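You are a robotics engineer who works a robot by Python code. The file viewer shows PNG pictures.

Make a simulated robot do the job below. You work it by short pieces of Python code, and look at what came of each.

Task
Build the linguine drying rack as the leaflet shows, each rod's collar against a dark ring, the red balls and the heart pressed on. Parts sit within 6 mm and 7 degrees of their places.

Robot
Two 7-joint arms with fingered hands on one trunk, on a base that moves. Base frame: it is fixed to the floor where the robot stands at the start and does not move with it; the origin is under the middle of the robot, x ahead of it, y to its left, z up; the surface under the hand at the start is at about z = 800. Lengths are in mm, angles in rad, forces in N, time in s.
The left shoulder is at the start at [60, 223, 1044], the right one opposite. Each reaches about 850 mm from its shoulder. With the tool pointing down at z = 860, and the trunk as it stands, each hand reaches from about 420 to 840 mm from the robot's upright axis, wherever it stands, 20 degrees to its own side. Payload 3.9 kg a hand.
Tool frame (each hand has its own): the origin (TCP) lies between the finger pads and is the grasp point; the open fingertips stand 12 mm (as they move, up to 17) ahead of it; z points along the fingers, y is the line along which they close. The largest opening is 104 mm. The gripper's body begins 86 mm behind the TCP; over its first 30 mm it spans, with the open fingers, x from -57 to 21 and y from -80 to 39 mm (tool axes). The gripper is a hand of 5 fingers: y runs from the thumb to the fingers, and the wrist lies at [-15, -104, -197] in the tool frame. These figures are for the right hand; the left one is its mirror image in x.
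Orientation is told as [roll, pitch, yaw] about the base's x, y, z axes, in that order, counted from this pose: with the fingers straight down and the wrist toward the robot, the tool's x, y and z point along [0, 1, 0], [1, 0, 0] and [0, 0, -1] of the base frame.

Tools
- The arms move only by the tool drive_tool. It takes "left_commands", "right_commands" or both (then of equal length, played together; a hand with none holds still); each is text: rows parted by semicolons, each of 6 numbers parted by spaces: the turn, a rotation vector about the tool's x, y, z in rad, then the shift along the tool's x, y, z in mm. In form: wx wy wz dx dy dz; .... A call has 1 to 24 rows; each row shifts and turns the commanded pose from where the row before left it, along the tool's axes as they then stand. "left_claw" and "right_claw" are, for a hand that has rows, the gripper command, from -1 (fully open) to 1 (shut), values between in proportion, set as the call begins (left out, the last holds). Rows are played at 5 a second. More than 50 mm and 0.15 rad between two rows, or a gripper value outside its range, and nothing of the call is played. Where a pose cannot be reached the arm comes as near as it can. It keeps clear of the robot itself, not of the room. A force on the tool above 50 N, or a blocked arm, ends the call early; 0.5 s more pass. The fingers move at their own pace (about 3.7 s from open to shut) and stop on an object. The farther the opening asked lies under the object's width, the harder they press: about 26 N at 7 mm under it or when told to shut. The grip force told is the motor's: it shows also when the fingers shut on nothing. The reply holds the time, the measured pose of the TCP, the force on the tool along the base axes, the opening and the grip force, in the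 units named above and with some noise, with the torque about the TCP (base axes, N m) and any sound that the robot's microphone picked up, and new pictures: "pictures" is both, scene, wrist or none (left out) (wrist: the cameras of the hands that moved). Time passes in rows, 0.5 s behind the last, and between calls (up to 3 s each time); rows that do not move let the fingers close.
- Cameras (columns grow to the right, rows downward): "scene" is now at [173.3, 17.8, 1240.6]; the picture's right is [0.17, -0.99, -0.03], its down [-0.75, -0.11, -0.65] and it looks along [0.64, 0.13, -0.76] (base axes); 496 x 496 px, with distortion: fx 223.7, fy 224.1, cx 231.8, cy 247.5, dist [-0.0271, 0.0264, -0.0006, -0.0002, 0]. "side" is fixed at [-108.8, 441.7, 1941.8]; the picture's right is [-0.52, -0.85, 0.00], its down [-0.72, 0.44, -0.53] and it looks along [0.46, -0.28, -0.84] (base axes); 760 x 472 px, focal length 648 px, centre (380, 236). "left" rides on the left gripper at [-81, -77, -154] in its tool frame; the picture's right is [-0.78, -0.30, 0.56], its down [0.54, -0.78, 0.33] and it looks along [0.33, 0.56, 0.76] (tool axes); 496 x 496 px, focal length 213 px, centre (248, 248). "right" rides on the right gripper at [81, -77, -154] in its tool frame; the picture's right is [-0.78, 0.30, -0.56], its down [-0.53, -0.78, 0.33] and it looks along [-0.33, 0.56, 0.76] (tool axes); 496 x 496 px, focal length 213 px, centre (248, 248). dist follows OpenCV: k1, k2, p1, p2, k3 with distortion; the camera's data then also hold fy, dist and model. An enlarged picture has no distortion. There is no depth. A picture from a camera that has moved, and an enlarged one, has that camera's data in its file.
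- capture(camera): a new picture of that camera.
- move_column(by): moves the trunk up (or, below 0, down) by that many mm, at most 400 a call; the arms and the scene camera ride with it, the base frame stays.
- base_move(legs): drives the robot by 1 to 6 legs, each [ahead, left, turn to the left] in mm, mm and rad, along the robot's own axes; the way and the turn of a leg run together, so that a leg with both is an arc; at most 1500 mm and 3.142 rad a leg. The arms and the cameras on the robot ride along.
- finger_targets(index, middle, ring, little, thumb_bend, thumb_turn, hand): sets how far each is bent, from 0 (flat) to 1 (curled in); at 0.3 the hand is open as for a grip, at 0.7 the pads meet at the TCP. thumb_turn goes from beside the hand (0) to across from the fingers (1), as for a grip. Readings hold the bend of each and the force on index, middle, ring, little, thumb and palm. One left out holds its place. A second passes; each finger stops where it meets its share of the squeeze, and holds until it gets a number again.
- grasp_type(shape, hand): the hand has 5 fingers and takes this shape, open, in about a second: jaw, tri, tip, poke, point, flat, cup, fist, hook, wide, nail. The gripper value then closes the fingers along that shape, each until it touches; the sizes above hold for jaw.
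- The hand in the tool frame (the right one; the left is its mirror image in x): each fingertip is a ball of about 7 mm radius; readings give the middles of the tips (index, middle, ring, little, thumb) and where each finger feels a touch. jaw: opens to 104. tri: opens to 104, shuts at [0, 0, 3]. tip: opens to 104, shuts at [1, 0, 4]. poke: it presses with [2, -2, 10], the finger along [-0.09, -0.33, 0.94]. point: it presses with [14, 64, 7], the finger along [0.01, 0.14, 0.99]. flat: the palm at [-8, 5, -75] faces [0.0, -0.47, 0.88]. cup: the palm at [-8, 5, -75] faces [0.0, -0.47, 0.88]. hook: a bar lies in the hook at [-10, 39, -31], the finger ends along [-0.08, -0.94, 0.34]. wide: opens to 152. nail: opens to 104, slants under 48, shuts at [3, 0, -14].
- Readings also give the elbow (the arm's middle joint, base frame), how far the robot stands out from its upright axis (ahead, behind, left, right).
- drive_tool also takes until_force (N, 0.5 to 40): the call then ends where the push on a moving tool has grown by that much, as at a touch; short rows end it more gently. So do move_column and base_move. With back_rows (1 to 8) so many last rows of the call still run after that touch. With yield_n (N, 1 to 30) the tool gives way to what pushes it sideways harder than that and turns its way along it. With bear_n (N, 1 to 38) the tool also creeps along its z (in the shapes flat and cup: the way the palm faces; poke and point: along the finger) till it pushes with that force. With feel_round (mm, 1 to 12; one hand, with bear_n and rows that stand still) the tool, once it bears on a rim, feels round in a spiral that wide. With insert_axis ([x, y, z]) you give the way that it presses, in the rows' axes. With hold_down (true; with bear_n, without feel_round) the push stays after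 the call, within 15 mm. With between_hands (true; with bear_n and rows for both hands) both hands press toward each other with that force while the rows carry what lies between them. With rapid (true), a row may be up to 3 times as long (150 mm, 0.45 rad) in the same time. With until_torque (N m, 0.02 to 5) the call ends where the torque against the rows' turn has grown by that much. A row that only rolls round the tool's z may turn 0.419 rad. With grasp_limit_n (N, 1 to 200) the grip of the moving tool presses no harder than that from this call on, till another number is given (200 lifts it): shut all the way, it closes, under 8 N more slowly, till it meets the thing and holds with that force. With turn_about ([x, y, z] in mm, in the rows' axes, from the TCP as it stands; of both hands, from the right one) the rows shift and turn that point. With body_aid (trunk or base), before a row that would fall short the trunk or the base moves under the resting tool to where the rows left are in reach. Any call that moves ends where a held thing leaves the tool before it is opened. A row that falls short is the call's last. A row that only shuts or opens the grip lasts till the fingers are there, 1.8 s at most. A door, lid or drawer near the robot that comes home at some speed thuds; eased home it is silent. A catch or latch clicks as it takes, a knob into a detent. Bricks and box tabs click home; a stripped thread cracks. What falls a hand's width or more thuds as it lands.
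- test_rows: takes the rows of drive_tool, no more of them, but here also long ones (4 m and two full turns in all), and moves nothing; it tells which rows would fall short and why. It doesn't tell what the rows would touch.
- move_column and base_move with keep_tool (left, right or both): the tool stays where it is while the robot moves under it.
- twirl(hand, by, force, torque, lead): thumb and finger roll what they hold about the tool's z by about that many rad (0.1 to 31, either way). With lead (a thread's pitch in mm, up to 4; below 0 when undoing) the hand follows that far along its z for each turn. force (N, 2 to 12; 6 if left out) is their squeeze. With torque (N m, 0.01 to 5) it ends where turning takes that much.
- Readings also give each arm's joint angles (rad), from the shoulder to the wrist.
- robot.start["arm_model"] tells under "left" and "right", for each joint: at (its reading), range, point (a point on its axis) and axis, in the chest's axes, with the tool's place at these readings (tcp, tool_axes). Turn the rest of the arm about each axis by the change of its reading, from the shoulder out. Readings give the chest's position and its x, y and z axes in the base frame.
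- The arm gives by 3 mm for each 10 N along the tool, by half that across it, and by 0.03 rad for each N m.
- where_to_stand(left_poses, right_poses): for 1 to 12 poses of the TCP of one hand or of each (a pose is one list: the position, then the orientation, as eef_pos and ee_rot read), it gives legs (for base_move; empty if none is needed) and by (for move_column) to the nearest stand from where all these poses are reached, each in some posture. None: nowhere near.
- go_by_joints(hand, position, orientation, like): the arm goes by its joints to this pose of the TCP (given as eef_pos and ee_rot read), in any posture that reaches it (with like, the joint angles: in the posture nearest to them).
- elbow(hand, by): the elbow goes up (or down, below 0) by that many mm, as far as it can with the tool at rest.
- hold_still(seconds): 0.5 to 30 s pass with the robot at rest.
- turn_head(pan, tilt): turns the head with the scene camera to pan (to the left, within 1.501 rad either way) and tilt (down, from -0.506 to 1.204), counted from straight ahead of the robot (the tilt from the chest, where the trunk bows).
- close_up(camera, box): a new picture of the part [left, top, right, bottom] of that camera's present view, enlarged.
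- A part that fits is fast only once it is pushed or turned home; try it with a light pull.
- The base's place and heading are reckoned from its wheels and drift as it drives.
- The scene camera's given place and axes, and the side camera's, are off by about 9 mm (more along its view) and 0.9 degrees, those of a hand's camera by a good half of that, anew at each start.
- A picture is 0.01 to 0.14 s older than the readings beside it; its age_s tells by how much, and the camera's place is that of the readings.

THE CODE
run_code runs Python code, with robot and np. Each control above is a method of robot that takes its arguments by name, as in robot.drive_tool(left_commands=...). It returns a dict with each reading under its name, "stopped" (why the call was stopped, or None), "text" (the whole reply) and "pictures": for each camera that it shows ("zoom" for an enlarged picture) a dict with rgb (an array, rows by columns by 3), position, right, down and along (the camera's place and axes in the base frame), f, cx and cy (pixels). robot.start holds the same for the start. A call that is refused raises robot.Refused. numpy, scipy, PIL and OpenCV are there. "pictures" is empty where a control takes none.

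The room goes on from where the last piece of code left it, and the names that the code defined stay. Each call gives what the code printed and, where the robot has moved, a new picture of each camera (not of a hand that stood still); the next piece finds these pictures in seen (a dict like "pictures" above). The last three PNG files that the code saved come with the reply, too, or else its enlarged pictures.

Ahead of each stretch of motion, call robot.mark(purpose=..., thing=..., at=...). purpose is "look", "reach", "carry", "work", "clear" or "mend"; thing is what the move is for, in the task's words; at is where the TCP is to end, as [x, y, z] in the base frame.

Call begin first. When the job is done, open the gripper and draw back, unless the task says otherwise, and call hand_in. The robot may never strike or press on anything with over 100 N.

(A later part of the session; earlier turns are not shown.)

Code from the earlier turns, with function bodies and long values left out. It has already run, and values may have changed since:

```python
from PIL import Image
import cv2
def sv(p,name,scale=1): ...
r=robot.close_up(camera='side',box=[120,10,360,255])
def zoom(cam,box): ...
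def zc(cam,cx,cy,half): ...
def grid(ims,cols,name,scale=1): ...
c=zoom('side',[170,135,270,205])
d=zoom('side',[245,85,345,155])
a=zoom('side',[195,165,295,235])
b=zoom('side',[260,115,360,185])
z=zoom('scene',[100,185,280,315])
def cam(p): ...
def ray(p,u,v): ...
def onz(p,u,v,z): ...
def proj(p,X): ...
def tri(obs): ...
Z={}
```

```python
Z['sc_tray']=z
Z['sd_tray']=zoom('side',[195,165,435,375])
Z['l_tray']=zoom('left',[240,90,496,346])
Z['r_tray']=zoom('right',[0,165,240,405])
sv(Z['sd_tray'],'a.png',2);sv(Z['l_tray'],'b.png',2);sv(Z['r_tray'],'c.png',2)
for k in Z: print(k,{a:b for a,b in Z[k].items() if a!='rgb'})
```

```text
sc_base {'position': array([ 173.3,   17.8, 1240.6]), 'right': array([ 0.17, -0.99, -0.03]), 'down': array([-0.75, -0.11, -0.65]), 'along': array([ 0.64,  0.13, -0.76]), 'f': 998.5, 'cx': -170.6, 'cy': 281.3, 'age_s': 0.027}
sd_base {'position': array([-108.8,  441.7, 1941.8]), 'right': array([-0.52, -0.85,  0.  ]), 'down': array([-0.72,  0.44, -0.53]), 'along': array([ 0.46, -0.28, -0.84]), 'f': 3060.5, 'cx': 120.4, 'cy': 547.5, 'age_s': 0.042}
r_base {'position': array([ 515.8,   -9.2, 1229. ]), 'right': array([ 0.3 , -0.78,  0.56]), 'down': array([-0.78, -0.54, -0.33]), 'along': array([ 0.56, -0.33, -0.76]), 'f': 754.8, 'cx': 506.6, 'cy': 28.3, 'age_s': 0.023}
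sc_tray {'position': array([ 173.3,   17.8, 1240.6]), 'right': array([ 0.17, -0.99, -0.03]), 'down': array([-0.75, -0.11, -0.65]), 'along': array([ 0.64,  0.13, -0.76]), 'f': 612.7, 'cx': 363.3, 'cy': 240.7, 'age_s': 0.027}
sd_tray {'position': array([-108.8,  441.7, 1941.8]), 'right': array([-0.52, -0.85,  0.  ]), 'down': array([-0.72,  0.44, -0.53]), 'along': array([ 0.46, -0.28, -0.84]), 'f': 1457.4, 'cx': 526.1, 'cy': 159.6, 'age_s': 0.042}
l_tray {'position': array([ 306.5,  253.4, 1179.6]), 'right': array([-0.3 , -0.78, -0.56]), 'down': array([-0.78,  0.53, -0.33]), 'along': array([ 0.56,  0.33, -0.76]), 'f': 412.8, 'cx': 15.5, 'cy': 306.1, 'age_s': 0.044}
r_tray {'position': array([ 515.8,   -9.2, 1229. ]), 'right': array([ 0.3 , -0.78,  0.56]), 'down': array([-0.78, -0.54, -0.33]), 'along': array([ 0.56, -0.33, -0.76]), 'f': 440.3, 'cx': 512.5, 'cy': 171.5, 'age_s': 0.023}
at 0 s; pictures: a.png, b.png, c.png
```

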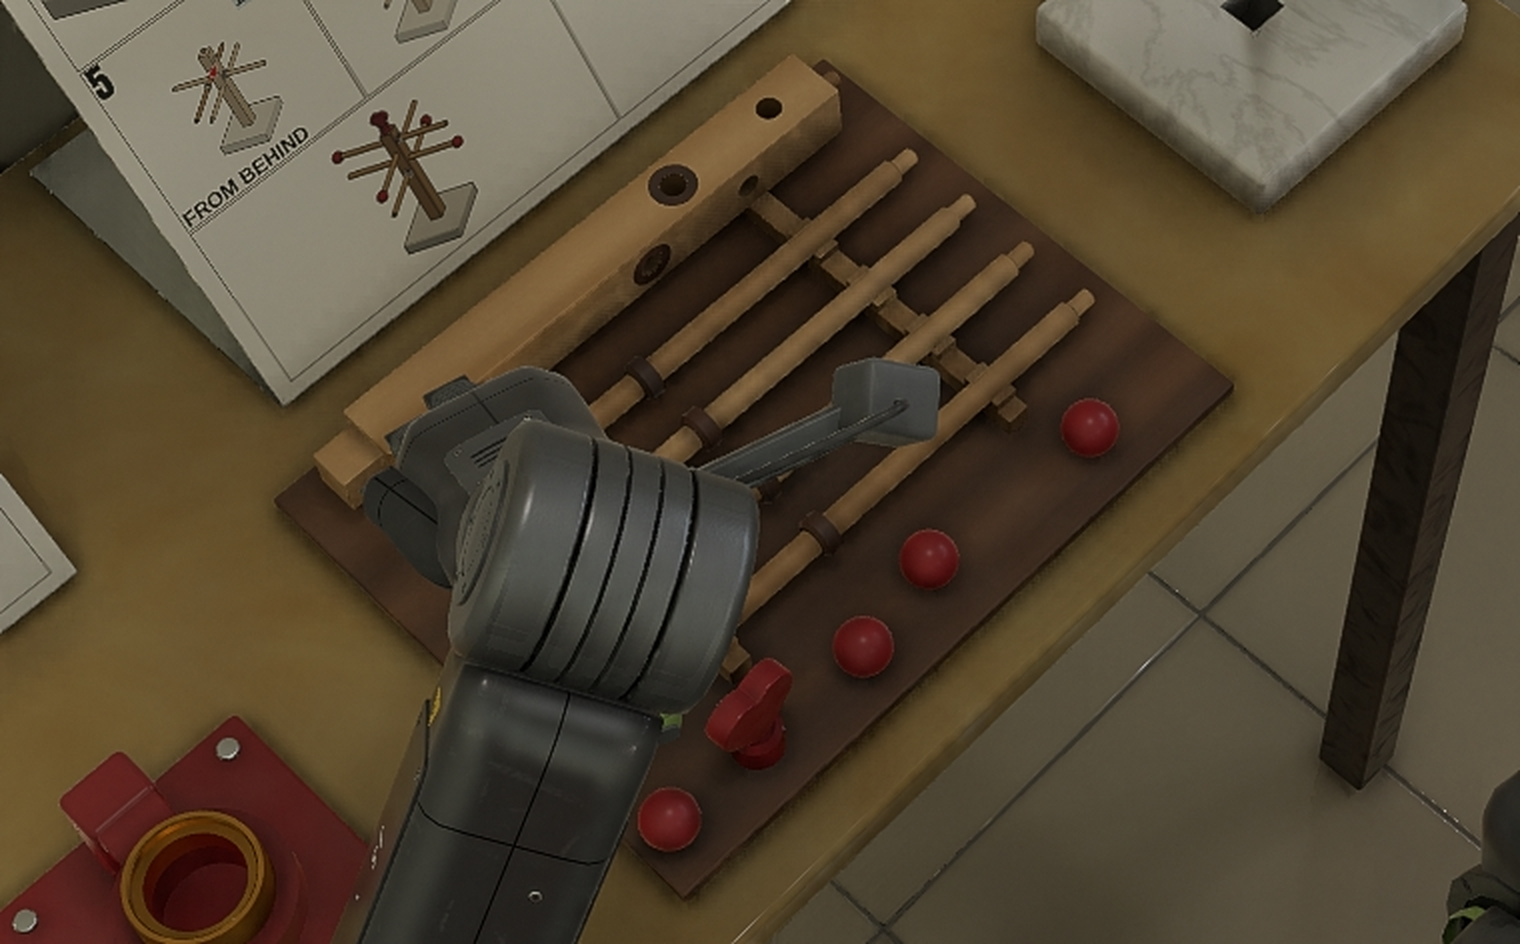

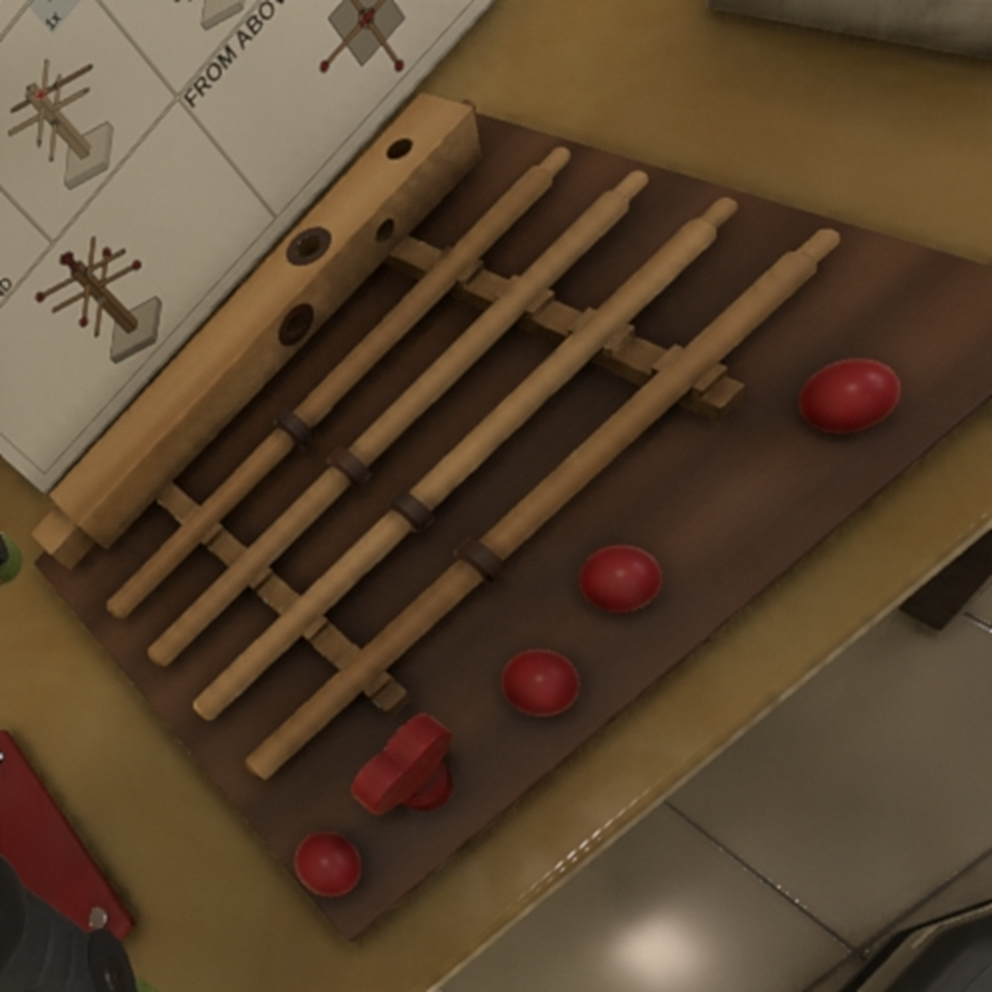

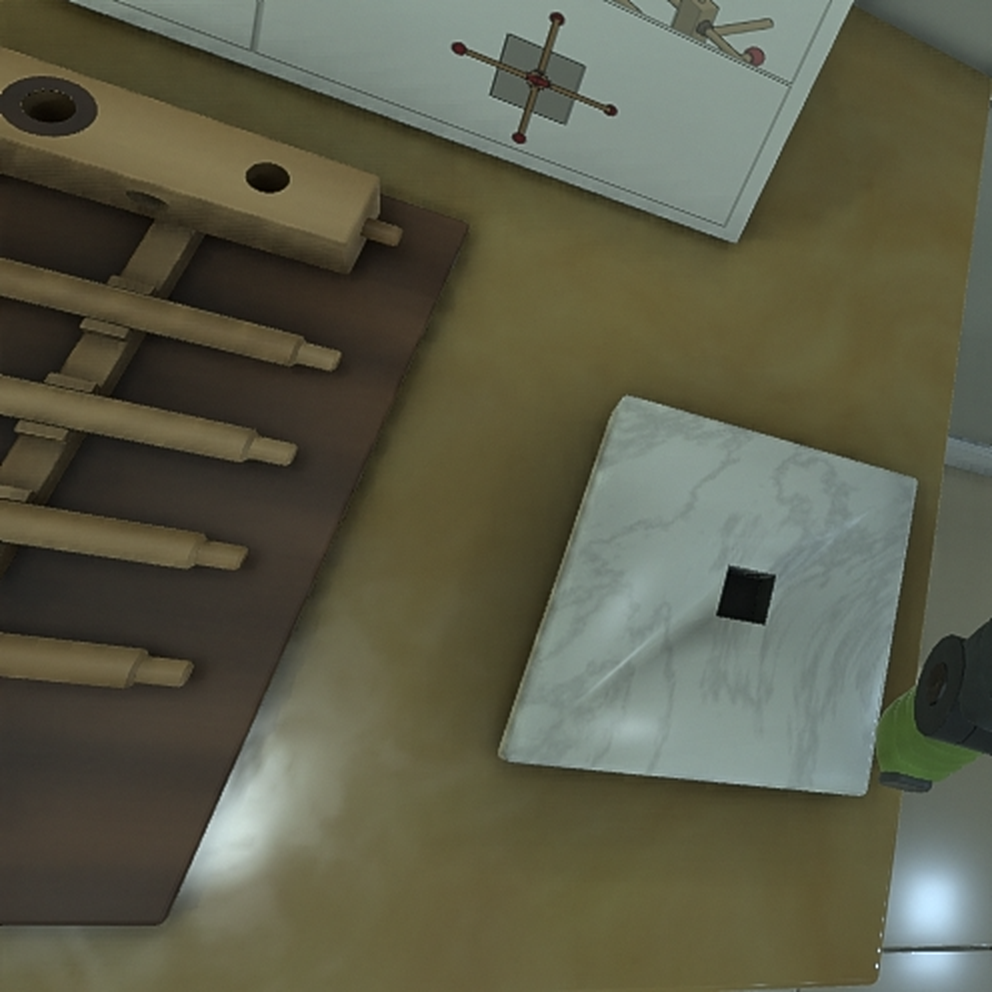

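```python
from scipy.optimize import least_squares
from scipy.spatial.transform import Rotation as Ro
for k in Z: Z[k]['cam']={'sc':'scene','sd':'side','l':'left','r':'right'}[k.split('_')[0]]
OBS=[]
def ob(name,pic,u,v,s=2): OBS.append((name,pic,u/s,v/s))
for n,(u,v) in dict(h2=(738,328),h4=(890,314),h1=(667,392),h3=(820,378),b1=(923,823),b2=(623,837),b3=(468,876),b4=(121,904),tFR=(1140,897),tBR=(1028,343),tFL=(66,997),p1=(1049,684),p2=(1033,597),p3=(1019,518),p4=(1006,447),c1=(541,730),c2=(548,640),c3=(555,559),c4=(562,486),e1=(154,766),e2=(180,675),e3=(203,593),e4=(225,517)).items(): ob(n,'sc_tray',u,v,2.5)
for n,(u,v) in dict(h2=(673,185),h4=(769,108),h1=(652,263),h3=(749,186),b1=(1089,427),b2=(929,559),b3=(863,646),b4=(669,819),tFR=(1233,382),tBR=(824,60),tFL=(686,893),tBL=(275,498),p1=(1088,296),p2=(1027,249),p3=(968,202),p4=(911,156),c1=(819,532),c3=(702,427),c4=(645,377)).items(): ob(n,'sd_tray',u,v)
for n,(u,v) in dict(h2=(308,245),h4=(400,148),h1=(295,325),h3=(385,230),b1=(849,396),b2=(621,578),b3=(540,682),b4=(328,863),tFL=(352,936),tBL=(36,563),p1=(829,238),p2=(728,206),p3=(639,179),p4=(562,155),c1=(479,559),c2=(413,510),c3=(349,465),c4=(293,428),e1=(256,771),e2=(202,712),e3=(156,659),e4=(115,611)).items(): ob(n,'l_tray',u,v)
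for n,(u,v) in dict(h2=(48,106),h4=(268,177),h3=(146,199),tFR=(165,922),tBR=(467,223),p1=(189,672),p2=(243,557),p3=(293,454),p4=(338,361)).items(): ob(n,'r_tray',u,v)
for pic,pts in dict(sc_base=[(391,419),(469,413),(496,471),(415,477)],sd_base=[(593,438),(658,384),(729,437),(665,492)],r_base=[(505,437),(587,454),(568,541),(483,524)]).items():
    for n,(u,v) in zip(['sBL','sBR','sFR','sFL'],pts): ob(n,pic,u,v)
CAMS=['scene','side','left','right']
CAL={c:np.zeros(6) for c in CAMS}
def cam0(p):
    R=np.stack([p['right'],p['down'],p['along']],1).astype(float)
    u,s,vt=np.linalg.svd(R); return np.array(p['position'],float),u@vt
def cam(p):
    c,R=cam0(p); k=CAL[p['cam']]
    return c+R@k[:3],R@Ro.from_rotvec(k[3:]).as_matrix()
names=sorted({o[0] for o in OBS})
P={n:tri([(Z[o[1]],o[2],o[3]) for o in OBS if o[0]==n])[0] for n in names}
def res(x):
    for i,c in enumerate(CAMS): CAL[c]=x[6*i:6*i+6]*np.array([1,1,1,.001,.001,.001])
    X=dict(zip(names,x[24:].reshape(-1,3)));r=[]
    for n,pic,u,v in OBS: r+=list((proj(Z[pic],X[n])-[u,v])/(1.0 if n[0] in 'pce' else 0.6))
    for c in CAMS:
        s=1 if c in('scene','side') else .55
        r+=list(CAL[c][:3]/(np.array([5,5,8])*s))+list(CAL[c][3:]/(0.009*s))
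    for g in 'btpces':
        zz=np.array([X[n][2] for n in names if n[0]==g]); r+=list((zz-zz.mean())/0.3)
    r+=[(X['h2'][2]-X['h4'][2])/.3,(X['p1'][2]-X['e1'][2])/.5]
    return np.array(r)
s=least_squares(res,np.r_[np.zeros(24),np.concatenate([P[n] for n in names])])
res(s.x);P=dict(zip(names,s.x[24:].reshape(-1,3)))
print(s.cost,len(s.fun));
for c in CAMS: print(c,CAL[c][:3],np.degrees(CAL[c][3:]))
for n in names: print(n,P[n])
```

```text
23.057819737308897 220
scene [-0.49 -6.77 16.94] [-0.38 -0.94  0.11]
side [ 0.9  -1.28 -4.94] [ 0.06 -0.12  0.06]
left [-0.65  1.    2.  ] [-0.26 -0.18 -0.2 ]
right [ 0.6   2.84 -2.21] [-0.52  0.1   0.19]
b1 [449.74  81.83 805.67]
b2 [429.75 177.55 805.69]
b3 [408.19 223.37 805.63]
b4 [381.14 331.79 805.57]
c1 [460.81 214.35 817.05]
c2 [497.06 223.45 817.14]
c3 [535.05 233.65 817.13]
c4 [571.88 243.73 817.11]
e1 [427.72 340.56 813.93]
e2 [465.38 350.97 813.94]
e3 [502.66 360.89 813.95]
e4 [540.37 370.64 813.95]
h1 [620.11 214.25 825.41]
h2 [643.05 188.77 841.9 ]
h3 [634.76 155.38 826.57]
h4 [658.68 129.94 841.91]
p1 [505.85  47.91 813.86]
p2 [543.08  58.01 813.89]
p3 [580.55  67.99 813.88]
p4 [617.83  77.79 813.86]
sBL [613.29 -95.21 818.55]
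sBR [ 618.81 -117.04  818.53]
sFL [ 591.39 -100.59  818.53]
sFR [ 596.79 -122.5   818.57]
tBL [615.53 410.82 794.82]
tBR [703.15  79.94 794.93]
tFL [352.85 339.82 794.8 ]
tFR [440.43   9.6  794.8 ]
at 0 s; pictures: none, as the robot has not moved
```

```python
def zoom(camn,box):
    r=robot.close_up(camera=camn,box=[int(round(b)) for b in box]); p=r['pictures']['zoom']; p['cam']=camn; return p
Z['sd_all']=zoom('side',[100,0,560,286]); Z['sc_all']=zoom('scene',[100,40,496,436])
sv(Z['sd_all'],'a.png',2);sv(Z['sc_all'],'b.png',2)
```

```text
at 0 s; pictures: a.png, b.png
```

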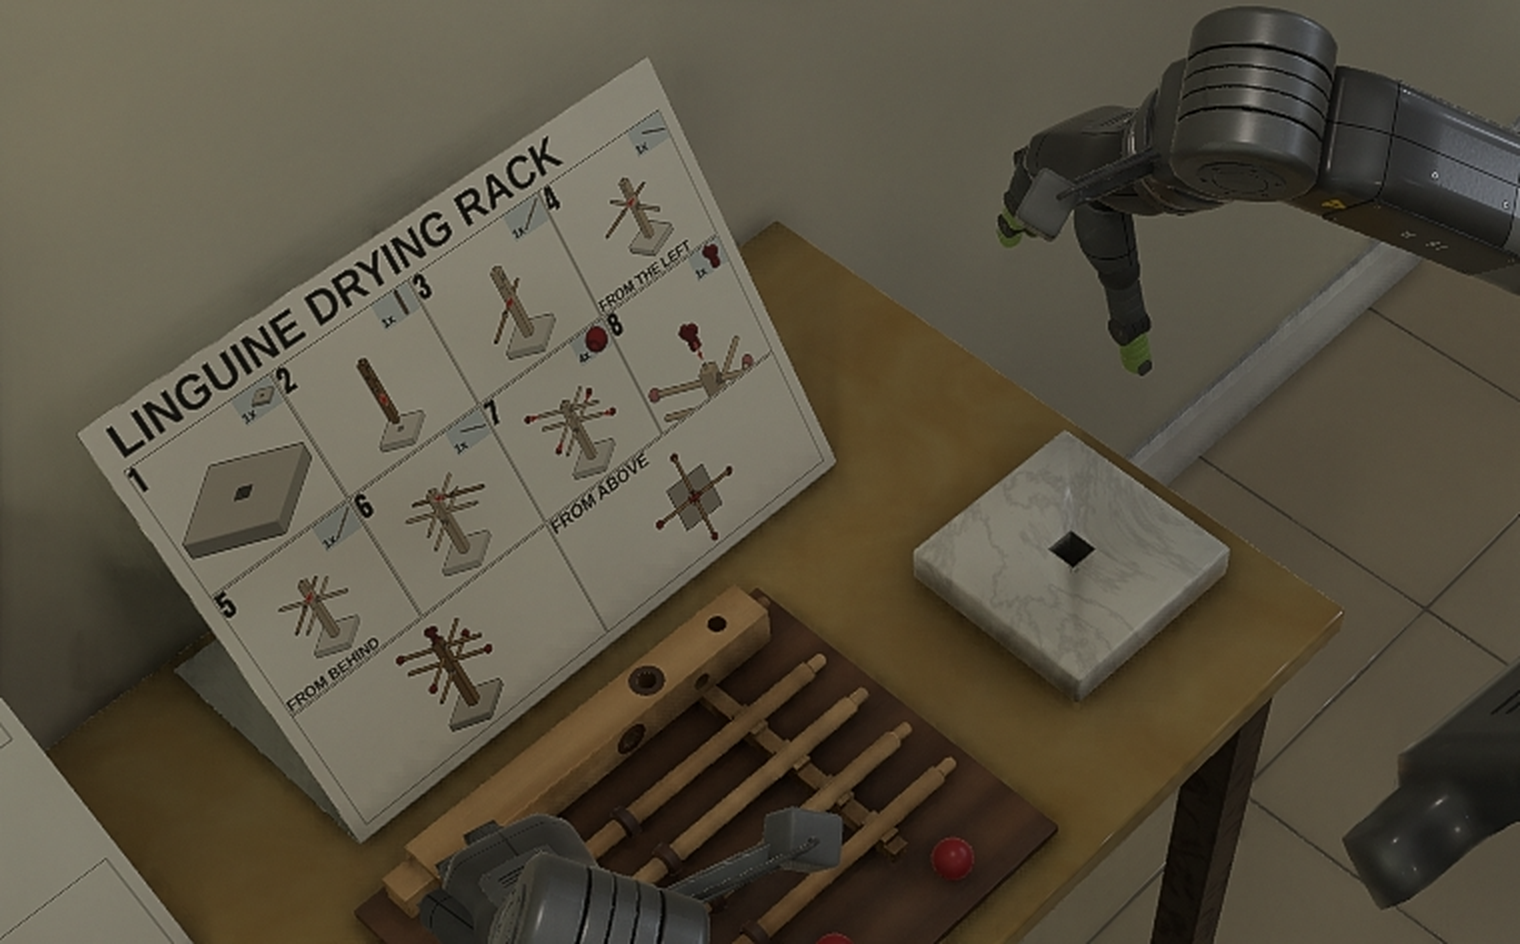

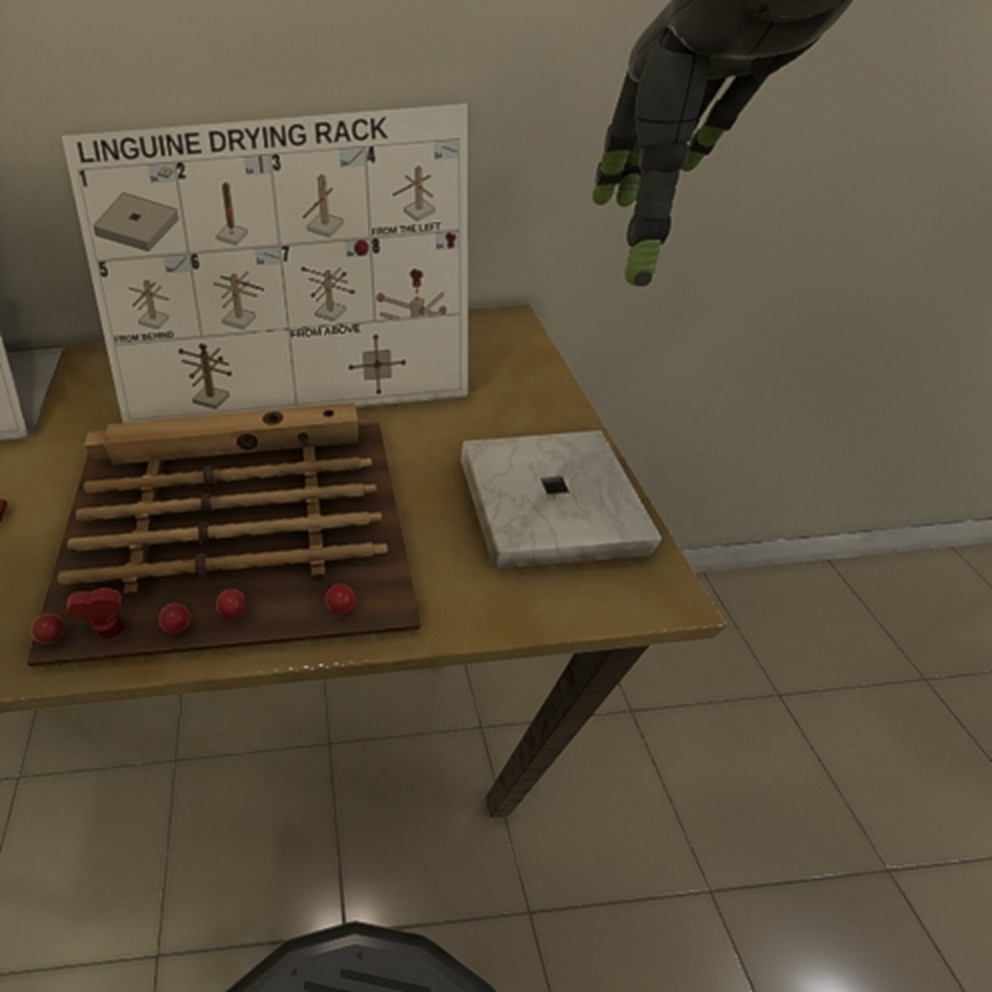

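```python
for n,(u,v) in dict(LTL=(77,433),LTR=(648,57),LBR=(835,459),LBL=(360,841),TBR=(777,222),TFR=(1342,610),F1=(1426,608),F0=(1199,457),F2=(1369,309)).items(): ob(n,'sd_all',u,v)
for n,(u,v) in dict(LTL=(62,136),LTR=(467,103),LBR=(468,396),TBR=(528,305),TFR=(724,625)).items(): ob(n,'sc_all',u,v)
for n,(u,v) in dict(LBR=(737,241),TFR=(877,980)).items(): ob(n,'r_tray',u,v)
for n in ['LTL','LTR','LBR','TBR','TFR']: print(n,tri([(Z[o[1]],o[2],o[3]) for o in OBS if o[0]==n]))
for uv in [(1426,608),(1199,457),(1369,309)]: 
    X=onz(Z['sd_all'],uv[0]/2,uv[1]/2,0);print(X,proj(Z['sc_all'],X)*2)
for uv in [(633,711),(777,694),(924,678),(705,574),(828,561),(711,891),(531,912)]: print(uv,onz(Z['sc_all'],uv[0]/2,uv[1]/2,0))
print('leg',onz(Z['sc_all'],497/2,815/2,0), onz(Z['sd_tray'],1360/2,790/2,0))
print('LBL',onz(Z['sd_all'],180,420.5,790))
for uv in [(118,289),(607,250),(823,628),(243,677)]: print(onz(Z['sc_base'],uv[0]/2,uv[1]/2,818.5))
```

```text
LTL (array([ 806.28,  428.35, 1057.76]), [0.36170435887245295, 0.3617043588720861])
LTR (array([ 916.95,   18.05, 1059.25]), [0.043761451693178806, 0.043761451693188964])
LBR (array([775.99, -23.33, 790.98]), [1.5516172486489626, 0.964906789623624, 0.7593860084810392])
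TBR (array([1007.6 , -106.02,  789.09]), [0.8782224442655441, 0.8782224442656014])
TFR (array([ 485.58, -250.25,  787.37]), [0.2975892218189005, 0.52180959347076, 0.40138792195930456])
[ 843.47 -803.25    0.  ] [780.22 695.61]
[1161.39 -714.22    0.  ] [702.26 572.56]
[ 1248.03 -1035.95     0.  ] [828.22 560.42]
(633, 711) [ 756.92 -485.22    0.  ]
(777, 694) [ 846.28 -797.62    0.  ]
(924, 678) [  935.65 -1120.66     0.  ]
(705, 574) [1157.71 -719.94    0.  ]
(828, 561) [ 1245.97 -1034.73     0.  ]
(711, 891) [ 437.24 -569.82    0.  ]
(531, 912) [ 349.85 -252.49    0.  ]
leg [ 498.92 -194.07    0.  ] [ 488.39 -178.59    0.  ]
LBL [663.19 387.76 790.  ]
[658.24 -17.92 818.5 ]
[ 694.98 -162.98  818.5 ]
[ 552.11 -198.94  818.5 ]
[514.94 -53.79 818.5 ]
at 0 s; pictures: none, as the robot has not moved
```

```python
AM=robot.start['arm_model']
def rot(a,t): return Ro.from_rotvec(np.asarray(a,float)/np.linalg.norm(a)*t).as_matrix()
def orth(R):
    u,s,vt=np.linalg.svd(np.array(R,float)); return u@vt
def fk_all(h,q):
    m=AM[h];R=np.eye(3);t=np.zeros(3);pts=[];ax=[]
    for i in range(7):
        p=np.array(m['point'][i]);a=np.array(m['axis'][i])
        pts.append(R@p+t);ax.append(R@a)
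        Ri=rot(a,q[i]-m['at'][i]); t=R@(p-Ri@p)+t;R=R@Ri
    return np.array(pts),np.array(ax),R@np.array(m['tcp'])+t,R@orth(np.array(m['tool_axes']).T)
for h in['left','right']:
    for x in fk_all(h,np.zeros(7)): print(np.round(x,3))
for zz in (200,250,300): print(zz,onz(Z['sc_all'],355/2,922/2,zz),onz(Z['sc_all'],490/2,988/2,zz))
Z['sd_rob']=zoom('side',[380,150,760,472]); sv(Z['sd_rob'],'a.png',2)
Z['sc_l']=zoom('scene',[0,120,160,280]); sv(Z['sc_l'],'b.png',2)
a=zoom('scene',[120,195,200,275]);b=zoom('scene',[190,190,270,270]);c=zoom('right',[30,185,110,265]);d=zoom('scene',[100,245,180,325])
Z['sc_t1'],Z['sc_t2'],Z['r_t3'],Z['sc_t4']=a,b,c,d
grid([a,b,c,d],2,'c.png',1.5)
```

```text
[[  38.    152.2     0.6 ]
 [  38.01  221.7     0.68]
 [  38.17  221.88  -97.67]
 [  58.51  222.18 -326.89]
 [  38.6   222.26 -423.7 ]
 [  39.01  222.45 -629.26]
 [  39.17  222.47 -684.25]]
[[ 0. -1. -0.]
 [ 1.  0.  0.]
 [-0. -0.  1.]
 [ 0. -1. -0.]
 [-0. -0.  1.]
 [ 0. -1. -0.]
 [-0. -0.  1.]]
[   4.27  207.74 -849.71]
[[-0.   0.8 -0.6]
 [ 1.   0.   0. ]
 [ 0.  -0.6 -0.8]]
[[  38.   -154.9     0.2 ]
 [  37.97 -224.4     0.04]
 [  38.14 -224.25  -98.17]
 [  58.55 -224.07 -327.45]
 [  38.67 -223.91 -424.21]
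 [  39.06 -223.69 -629.93]
 [  39.25 -223.61 -684.99]]
[[ 0. -1. -0.]
 [-1. -0. -0.]
 [ 0.  0. -1.]
 [ 0. -1. -0.]
 [ 0.  0. -1.]
 [ 0. -1. -0.]
 [ 0.  0. -1.]]
[   4.23 -208.38 -850.32]
[[-0.   0.8 -0.6]
 [ 1.   0.   0. ]
 [ 0.  -0.6 -0.8]]
200 [265.95  49.48 200.  ] [ 224.5  -148.32  200.  ]
250 [262.23  48.12 250.  ] [ 222.78 -140.1   250.  ]
300 [258.51  46.75 300.  ] [ 221.07 -131.89  300.  ]
at 0 s; pictures: a.png, b.png, c.png
```

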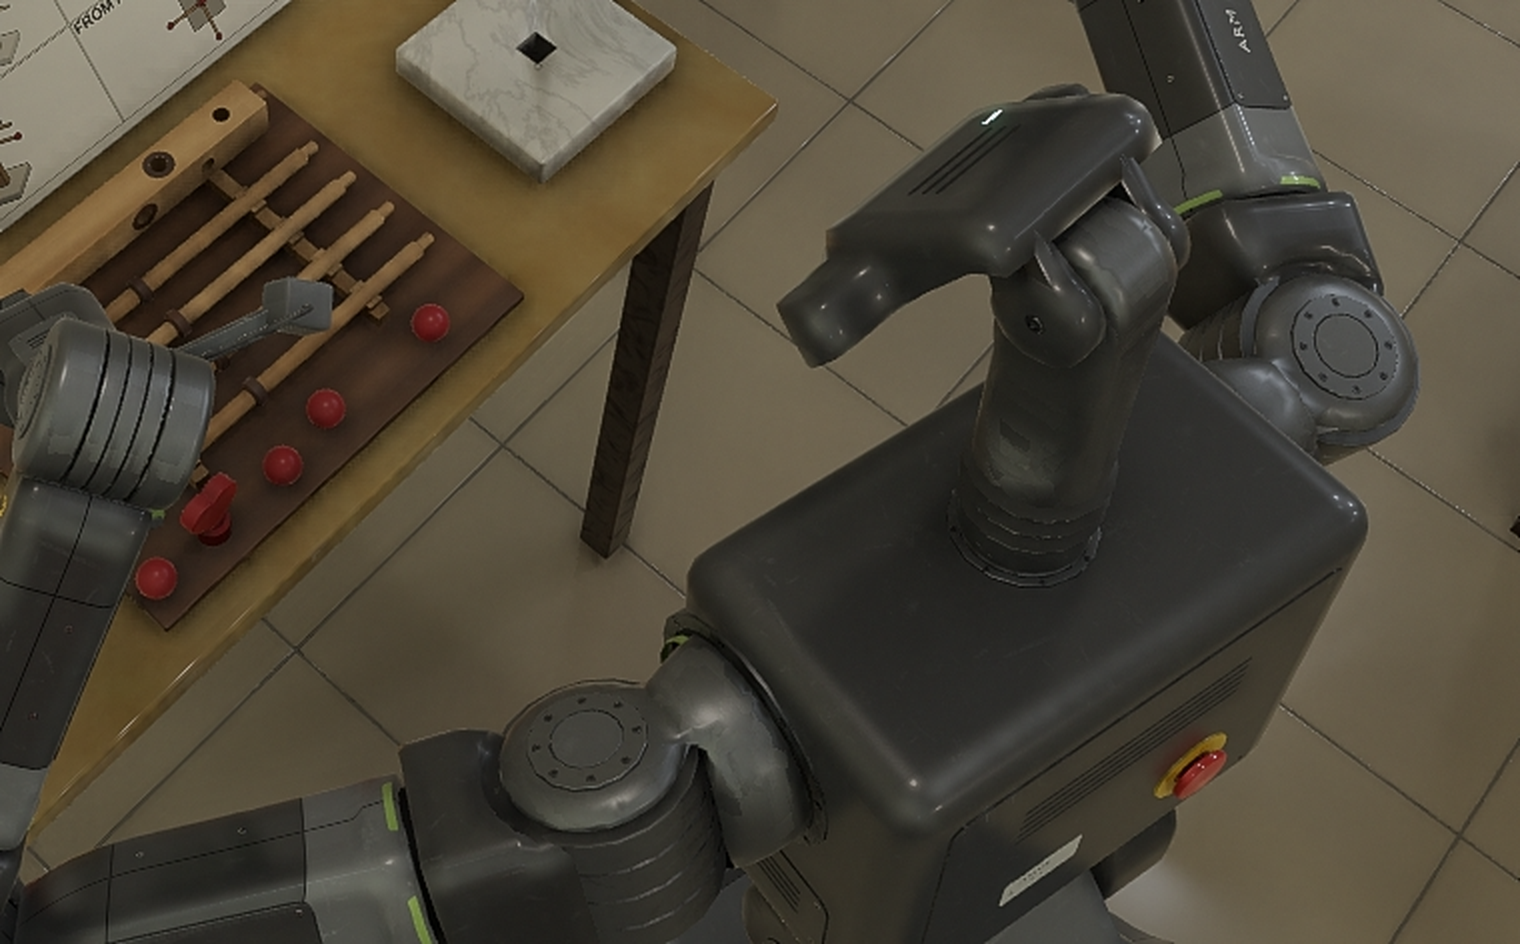

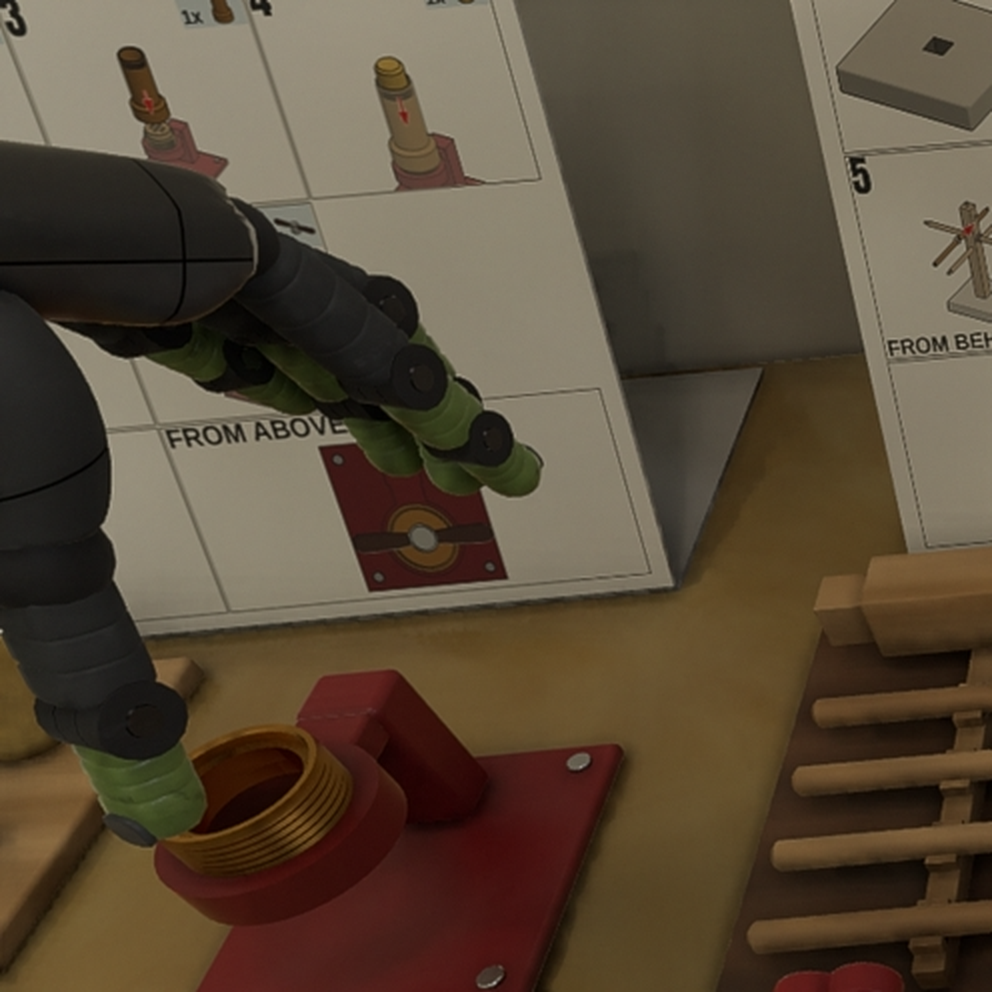

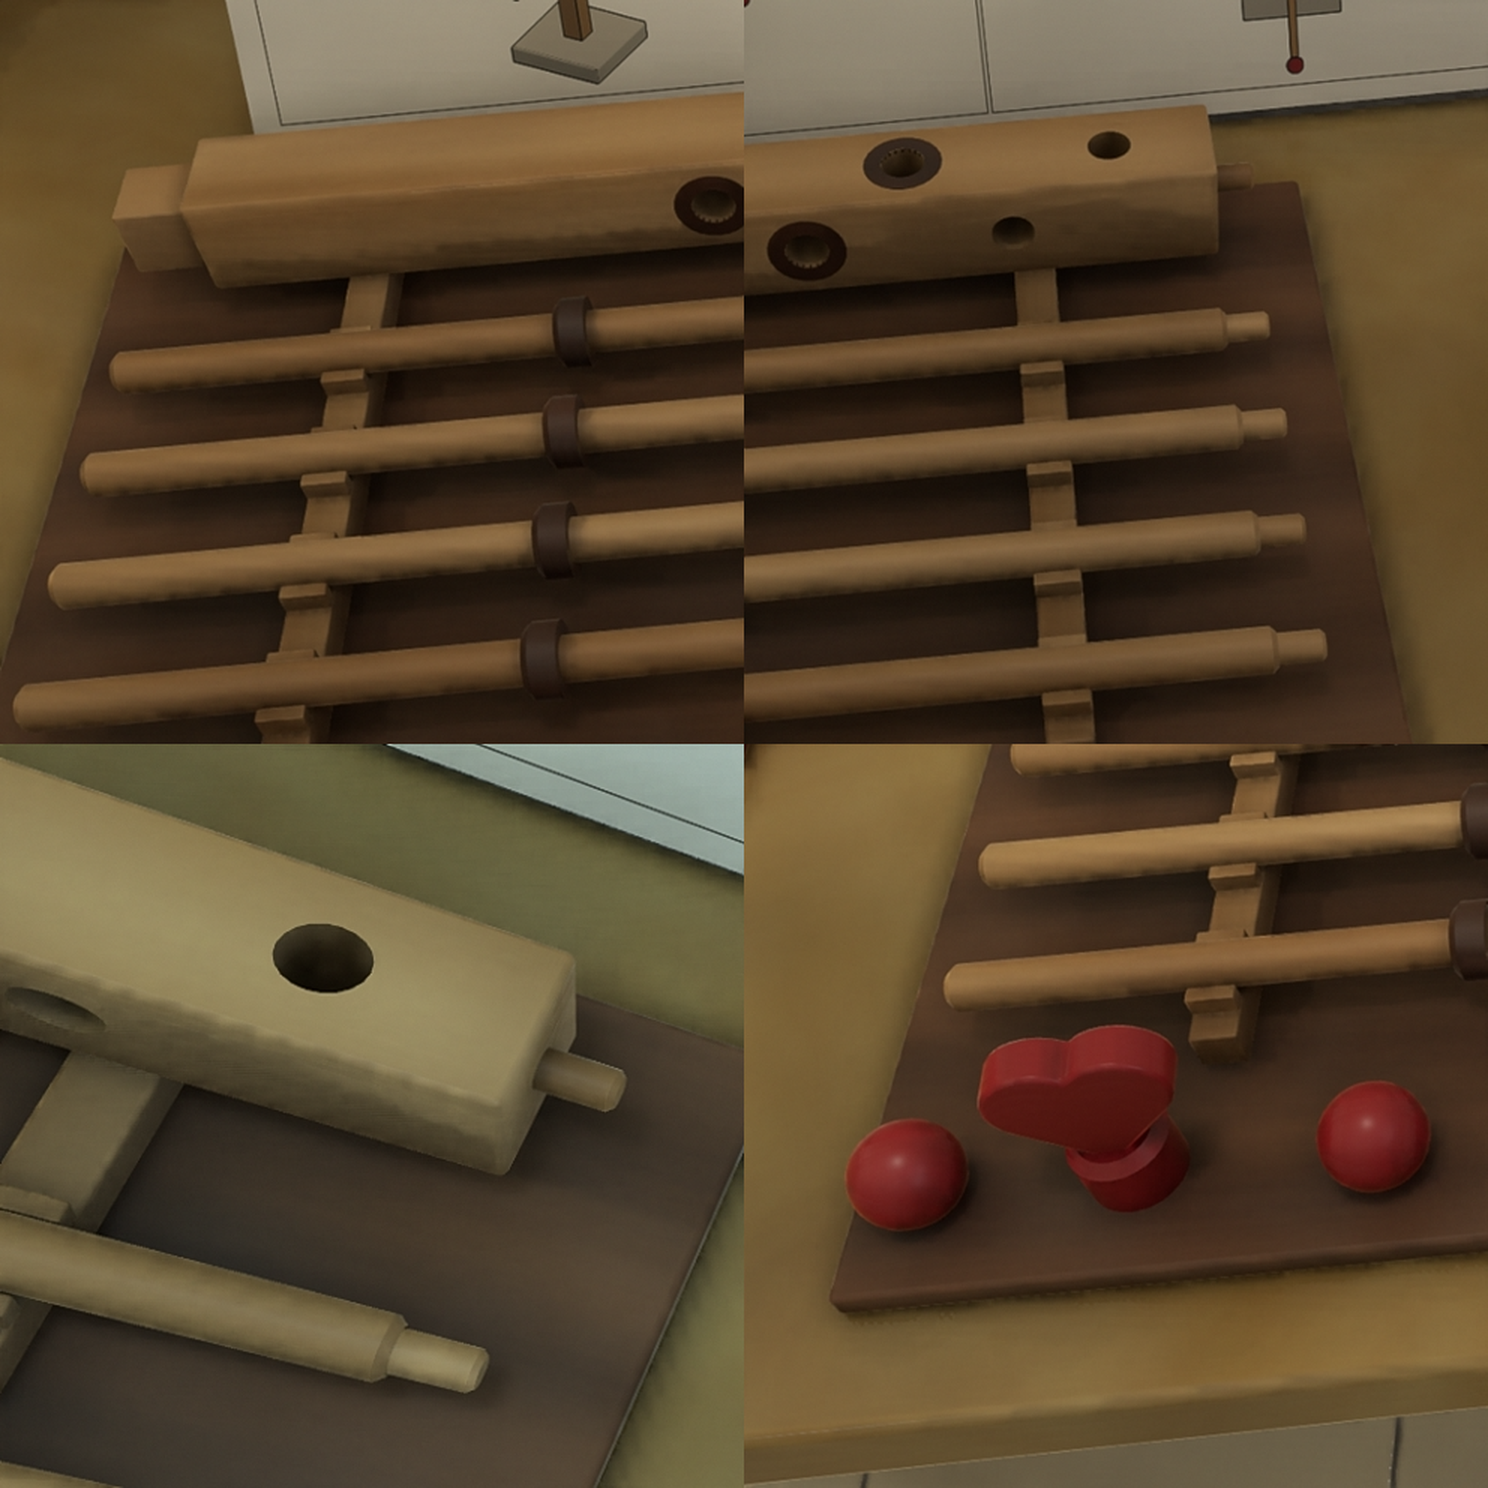

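```python
for uv,zz in [((700,570),1090),((930,805),1125),((1360,505),1125)]: print(onz(Z['sd_rob'],uv[0]/2,uv[1]/2,zz))
TH=np.radians(15.0); U=np.array([np.cos(TH),np.sin(TH),0]);V=np.array([-np.sin(TH),np.cos(TH),0]);W=np.array([0,0,1.])
RT=np.stack([U,V,W],1); O=np.mean([P[n] for n in['sBL','sBR','sFL','sFR']],0)*[1,1,0]
toT=lambda X:(np.asarray(X)-O)@RT
frT=lambda *t:O+RT@np.array(t if len(t)==3 else t[0],float)
for n in names: print(n,toT(P[n]))
k=1.5
print('post top face',[toT(onz(Z['sc_t1'],u/k,v/k,841.9)) for u,v in[(197,141),(182,212)]],[toT(onz(Z['sc_t2'],(u-744)/k,v/k,841.9)) for u,v in[(1206,106),(1217,170)]])
print('tenon',[toT(onz(Z['sc_t1'],u/k,v/k,836.9)) for u,v in[(128,170),(113,218)]])
print('r',[toT(onz(Z['r_t3'],u/k,(v-744)/k,841.9)) for u,v in[(574,954),(500,1108)]],toT(onz(Z['r_t3'],618/k,(1090-744)/k,826)))
print('pin',toT(onz(Z['r_t3'],481/k,(1370-744)/k,813.9)),toT(onz(Z['r_t3'],396/k,(1350-744)/k,813.9)))
print('heart',[toT(tri([(Z['sc_t4'],(a-744)/k,(b-744)/k),(Z['l_tray'],c/2,d/2)])[0]) for a,b,c,d in[(1066,1062,396,762)]])
# ball radius
for pic in['sd_tray','sc_tray']:
    im=Z[pic]['rgb'].astype(float);m=((im[...,0]>2.0*im[...,1])&(im[...,0]>45)).astype(np.uint8)
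    n,lab,st,ce=cv2.connectedComponentsWithStats(m)
    for b in['b1','b2','b3']:
        u,v=proj(Z[pic],P[b]);l=lab[int(v)+5,int(u)];cs=cv2.findContours((lab==l).astype(np.uint8),0,1)[0][0][:,0]+.5
        c,_=cam(Z[pic]);d=[np.linalg.norm(np.cross(ray(Z[pic],*x)[1],P[b]-c)) for x in cs];print(pic,b,np.mean(d))
```

```text
[ 124.89  133.61 1090.  ]
[ -24.63  125.98 1125.  ]
[ -20.84 -138.36 1125.  ]
b1 [-100.69  224.37  805.67]
b2 [-95.23 322.   805.69]
b3 [-104.19  371.84  805.63]
b4 [-102.26  483.56  805.57]
c1 [-55.7  349.51 817.05]
c2 [-18.32 348.91 817.14]
c3 [ 21.01 348.94 817.13]
c4 [ 59.19 349.14 817.11]
e1 [-55.   479.98 813.93]
e2 [-15.92 480.28 813.94]
e3 [ 22.65 480.22 813.95]
e4 [ 61.6  479.88 813.95]
h1 [ 98.15 308.18 825.41]
h2 [113.72 277.63 841.9 ]
h3 [ 97.07 247.53 826.57]
h4 [113.59 216.76 841.91]
p1 [-55.27 177.08 813.86]
p2 [-16.7  177.21 813.89]
p3 [ 22.09 177.14 813.88]
p4 [ 60.63 176.96 813.86]
sBL [ 11.46  11.03 818.55]
sBR [ 11.15 -11.48 818.53]
sFL [-11.08  11.5  818.53]
sFR [-11.53 -11.06 818.57]
tBL [144.6  499.24 794.82]
tBR [143.59 156.95 794.93]
tFL [-127.5   498.65  794.8 ]
tFR [-128.37  157.01  794.8 ]
post top face [array([127.68, 459.16, 841.9 ]), array([ 96.09, 457.79, 841.9 ])] [array([127.63, 186.46, 841.9 ]), array([ 97.98, 186.43, 841.9 ])]
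tenon [array([123.25, 480.55, 836.9 ]), array([102.07, 480.64, 836.9 ])]
r [array([128.81, 186.6 , 841.9 ]), array([ 96.78, 186.2 , 841.9 ])] [113.45 174.48 826.  ]
pin [ 60.37 176.78 813.9 ] [ 60.14 188.9  813.9 ]
heart [array([-99.69, 432.86, 841.66])]
sd_tray b1 12.546131999894754
sd_tray b2 12.5586248036579
sd_tray b3 12.518275500115784
sc_tray b1 12.852144300461868
sc_tray b2 12.941349946641157
sc_tray b3 12.67996288452207
at 0 s; pictures: none, as the robot has not moved
```

```python
def Rx(t):
    t=np.asarray(t,float);c,s,o,z_=np.cos(t),np.sin(t),np.ones_like(t),np.zeros_like(t);return np.stack([o,z_,z_,z_,c,-s,z_,s,c],-1).reshape(t.shape+(3,3))
def Ry(t):
    t=np.asarray(t,float);c,s,o,z_=np.cos(t),np.sin(t),np.ones_like(t),np.zeros_like(t);return np.stack([c,z_,s,z_,o,z_,-s,z_,c],-1).reshape(t.shape+(3,3))
def Rz(t):
    t=np.asarray(t,float);c,s,o,z_=np.cos(t),np.sin(t),np.ones_like(t),np.zeros_like(t);return np.stack([c,-s,z_,s,c,z_,z_,z_,o],-1).reshape(t.shape+(3,3))
rad=np.radians;deg=np.degrees
RD=np.array([[0,1,0],[1,0,0],[0,0,-1.]])
SG={'left':1,'right':-1}
SH={'left':np.array([38,221.7,.7]),'right':np.array([38,-224.4,0])}
R0=np.array([[0,.799,-.602],[1,0,0],[0,-.602,-.799]]);R0=orth(R0)
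LIM=np.array(AM['left']['range'])
EU=np.array([20.,0,-327.6]);FA=np.array([-20.,0,-302.4])
def wristT(h): return np.array([15.*SG[h],-104.3,-197.2])
PSI=np.linspace(-np.pi,np.pi,72,endpoint=False)
T_=lambda M:np.swapaxes(M,-1,-2)
def ik(h,p,R,ch,psi=PSI):
    """all solutions: returns q[n,7], elbow[n,3] world, wrist, shoulder, psi idx, flip"""
    c,C=ch;s=SG[h];Wr=p+R@wristT(h);w=(Wr-c)@C-SH[h];d=np.linalg.norm(w)
    l1,l2=np.linalg.norm(EU),np.linalg.norm(FA)
    cs=(d*d-l1*l1-l2*l2)/(2*l1*l2)
    if abs(cs)>=1: return None
    q4=np.arccos(cs)+np.arctan(20/327.6)+np.arctan(20/302.4)
    R4=Ry(-q4);w0=EU+R4@FA;n0=w0/d;y0=np.array([0,1.,0]);B0=np.stack([n0,y0,np.cross(n0,y0)],1)
    n=w/d;y=np.cross([0,0,1.],n);y/=np.linalg.norm(y);z_=np.cross(n,y)
    Y=np.cos(s*psi)[:,None]*y+np.sin(s*psi)[:,None]*z_
    B=np.stack([np.broadcast_to(n,Y.shape),Y,np.cross(n,Y)],2);R3=B@B0.T
    # R3=Ry(a)Rx(b)Rz(c)
    b=np.arcsin(-R3[:,1,2]);a=np.arctan2(R3[:,0,2],R3[:,2,2]);cc=np.arctan2(R3[:,1,0],R3[:,1,1])
    Rw=T_(R3@R4)@(C.T@R@R0.T)
    be=np.arccos(np.clip(Rw[:,2,2],-1,1));al=np.arctan2(Rw[:,1,2],Rw[:,0,2]);ga=np.arctan2(Rw[:,2,1],-Rw[:,2,0])
    wr=lambda x:(x+np.pi)%(2*np.pi)-np.pi
    Q=[]
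    for fl in(0,1):
        Q.append(np.stack([-a,s*b,s*cc,np.full_like(a,q4),s*wr(al+fl*np.pi),-be*(1-2*fl),s*wr(ga+fl*np.pi)],1))
    E=c+(SH[h]+R3@EU)@C.T
    return np.array(Q),E,Wr,c+C@SH[h]
def Rof(e): return Ro.from_euler('xyz',e).as_matrix()@RD
def eof(R): return Ro.from_matrix(R@RD.T).as_euler('xyz')
st=robot.start
def chest(r): return np.array(r['chest position'],float),orth(np.array(r['chest axes']).T)
def pose(r,h): return np.array(r[h+'_eef_pos'],float),Rof(r[h+'_ee_rot'])
for h in SG:
    Q,E,Wr,S_=ik(h,*pose(st,h),chest(st),np.linspace(-3.14,3.14,1257));d=np.abs(Q-st[h+'_joint angles']).max(2);i=np.unravel_index(d.argmin(),d.shape);print(h,Q[i],st[h+'_joint angles'],E[i[1]],st[h+'_elbow'],i,deg(-3.14+i[1]*.005))
# hand spheres (right hand)
HS=np.array([[0,-20,-8,11],[0,-30,-35,13],[0,-35,-60,15],[0,-30,-90,23],
 [6,24,-8,10],[-12,24,-8,10],[-29,25,-10,10],[-44,26,-24,10],[10,42,-32,12],[-15,42,-32,12],[-44,40,-42,12],
 [8,30,-65,16],[-17,30,-65,16],[-43,26,-70,16],[0,0,-92,23],[-35,0,-92,23],[-15,-30,-112,34],[-15,-60,-140,36],[-15,-104,-197,60],[86,-85,-166,32],[45,-78,-156,14]],float)
def handS(h,p,R):
    X=HS[:,:3]*[-SG[h],1,1]; return p+X@R.T,HS[:,3]
def sbox(X,lo,hi):
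    lo=np.array(lo,float);hi=np.array(hi,float);q=np.abs(X-(lo+hi)/2)-(hi-lo)/2
    return np.linalg.norm(np.maximum(q,0),axis=-1)+np.minimum(q.max(-1),0)
def sseg(X,a,b):
    a=np.array(a,float);b=np.array(b,float);t=np.clip((X-a)@(b-a)/((b-a)@(b-a)),0,1);return np.linalg.norm(X-a-t[...,None]*(b-a),axis=-1)
ZB=818.5;HZ=[ZB+150.3,ZB+181,ZB+211,ZB+241.7]
DIRS=[np.array(d,float) for d in[(1,0,0),(0,-1,0),(-1,0,0),(0,1,0)]]
def env(X,nrods=4,post=True,parts=False):
    T=toT(X);D={}
    D['wall']=392-T[...,0]
    D['table']=sbox(T,[-152,-105,765],[390,1500,795])
    la=np.arctan2(147,269);Lq=np.stack([(T[...,0]-187)*np.cos(la)-(T[...,2]-790)*np.sin(la),T[...,1],(T[...,0]-187)*np.sin(la)+(T[...,2]-790)*np.cos(la)],-1)
    D['leaf']=sbox(Lq,[0,39,0],[5,1000,307])
    D['press']=sbox(T,[-70,550,790],[80,690,900])
    D['base']=sbox(T,[-75,-75,790],[75,75,ZB])
    if post: D['post']=sbox(T,[-16,-16,790],[16,16,ZB+284])
    for i in range(nrods): D['rod%d'%(i+1)]=sseg(T,DIRS[i]*-145+[0,0,HZ[i]],DIRS[i]*150+[0,0,HZ[i]])-6
    if parts: return D
    return np.min(list(D.values()),0)
def selfd(X,ch):
    q=(X-ch[0])@ch[1]
    return np.minimum(sbox(q,[-70,-140,-300],[95,140,65]),sbox(q,[0,-90,150],[150,110,300]))
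def stand(u,v,hd,dz=0,fx=22.6,pit=.179):
    Rh=Rz(TH+rad(hd)); return frT(u,v,0)+Rh@np.array([fx,1.4,1049.3+dz]),Rh@Ry(pit)
def armscore(h,p,R,ch,full=False,**kw):
    o=ik(h,p,R,ch)
    if o is None: return (-100,None) if not full else None
    Q,E,Wr,S_=o
    jm=np.minimum(Q-LIM[:,0],LIM[:,1]-Q); jm[...,3]=np.minimum(jm[...,3],Q[...,3]-.3)
    t=np.linspace(0,1,5)[None,:,None]
    Xf=E[:,None]+(Wr-E[:,None])*t; Xu=S_+(E[:,None]-S_)*t[:,2:]
    cl=np.minimum(np.minimum(env(Xf,**kw),selfd(Xf,ch)).min(1)-50,np.minimum(env(Xu,**kw),selfd(Xu,ch)+20).min(1)-58)
    Xh,rh=handS(h,p,R);cl=np.minimum(cl,(selfd(Xh,ch)-rh).min())
    sc=np.minimum(jm.min(2)*150,cl[None])
    if full: return sc,Q,E
    i=np.unravel_index(sc.argmax(),sc.shape);return sc[i],Q[i]
def Rtop(yaw,beta=0,gam=0,h='left'):
    """yaw rel. table; beta: index side down; gam: thumb side down"""
    return Rz(TH+rad(yaw))@RD@Rx(rad(-gam)*-1)@Ry(rad(beta)*SG[h])
R=Rtop(0,45,10,'right');print(R.T@[0,0,-1]); R=Rtop(0,45,10,'left');print(R.T@[0,0,-1])
for pos in[(700,50,1100),(850,50,1000),(950,50,1000),(600,50,1400),(700,50,700)]:
    r=robot.where_to_stand(left_poses=[list(pos)+[0,0,0]]);print(pos,r['text'])
```

```text
left [ 1.26  1.23 -0.23  2.24  1.46 -1.94  0.76] [1.26, 1.229, -0.218, 2.251, 1.471, -1.948, 0.773] [ 170.83  529.82 1005.76] [169.4, 529.5, 1006.1] (np.int64(0), np.int64(780)) 43.544792429942554
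right [ 1.97  0.4  -1.15  1.44 -1.99  1.75 -2.22] [1.976, 0.403, -1.152, 1.45, -1.986, 1.751, -2.213] [ 359.95 -332.33 1118.95] [361.4, -336.0, 1120.5] (np.int64(1), np.int64(899)) 77.63578124022655
[0.7  0.17 0.7 ]
[-0.7   0.17  0.7 ]
(700, 50, 1100) legs: [[150.0, 0.0, 0.0]]
by: 0.0
(850, 50, 1000) legs: [[225.0, 0.0, 0.0]]
by: 0.0
(950, 50, 1000) legs: [[225.0, 0.0, 0.0], [0.0, 0.0, -0.524]]
by: 0.0
(600, 50, 1400) legs: [[150.0, 0.0, 0.0]]
by: 200.0
(700, 50, 700) legs: []
by: -100.0
at 0 s; pictures: scene, side
```

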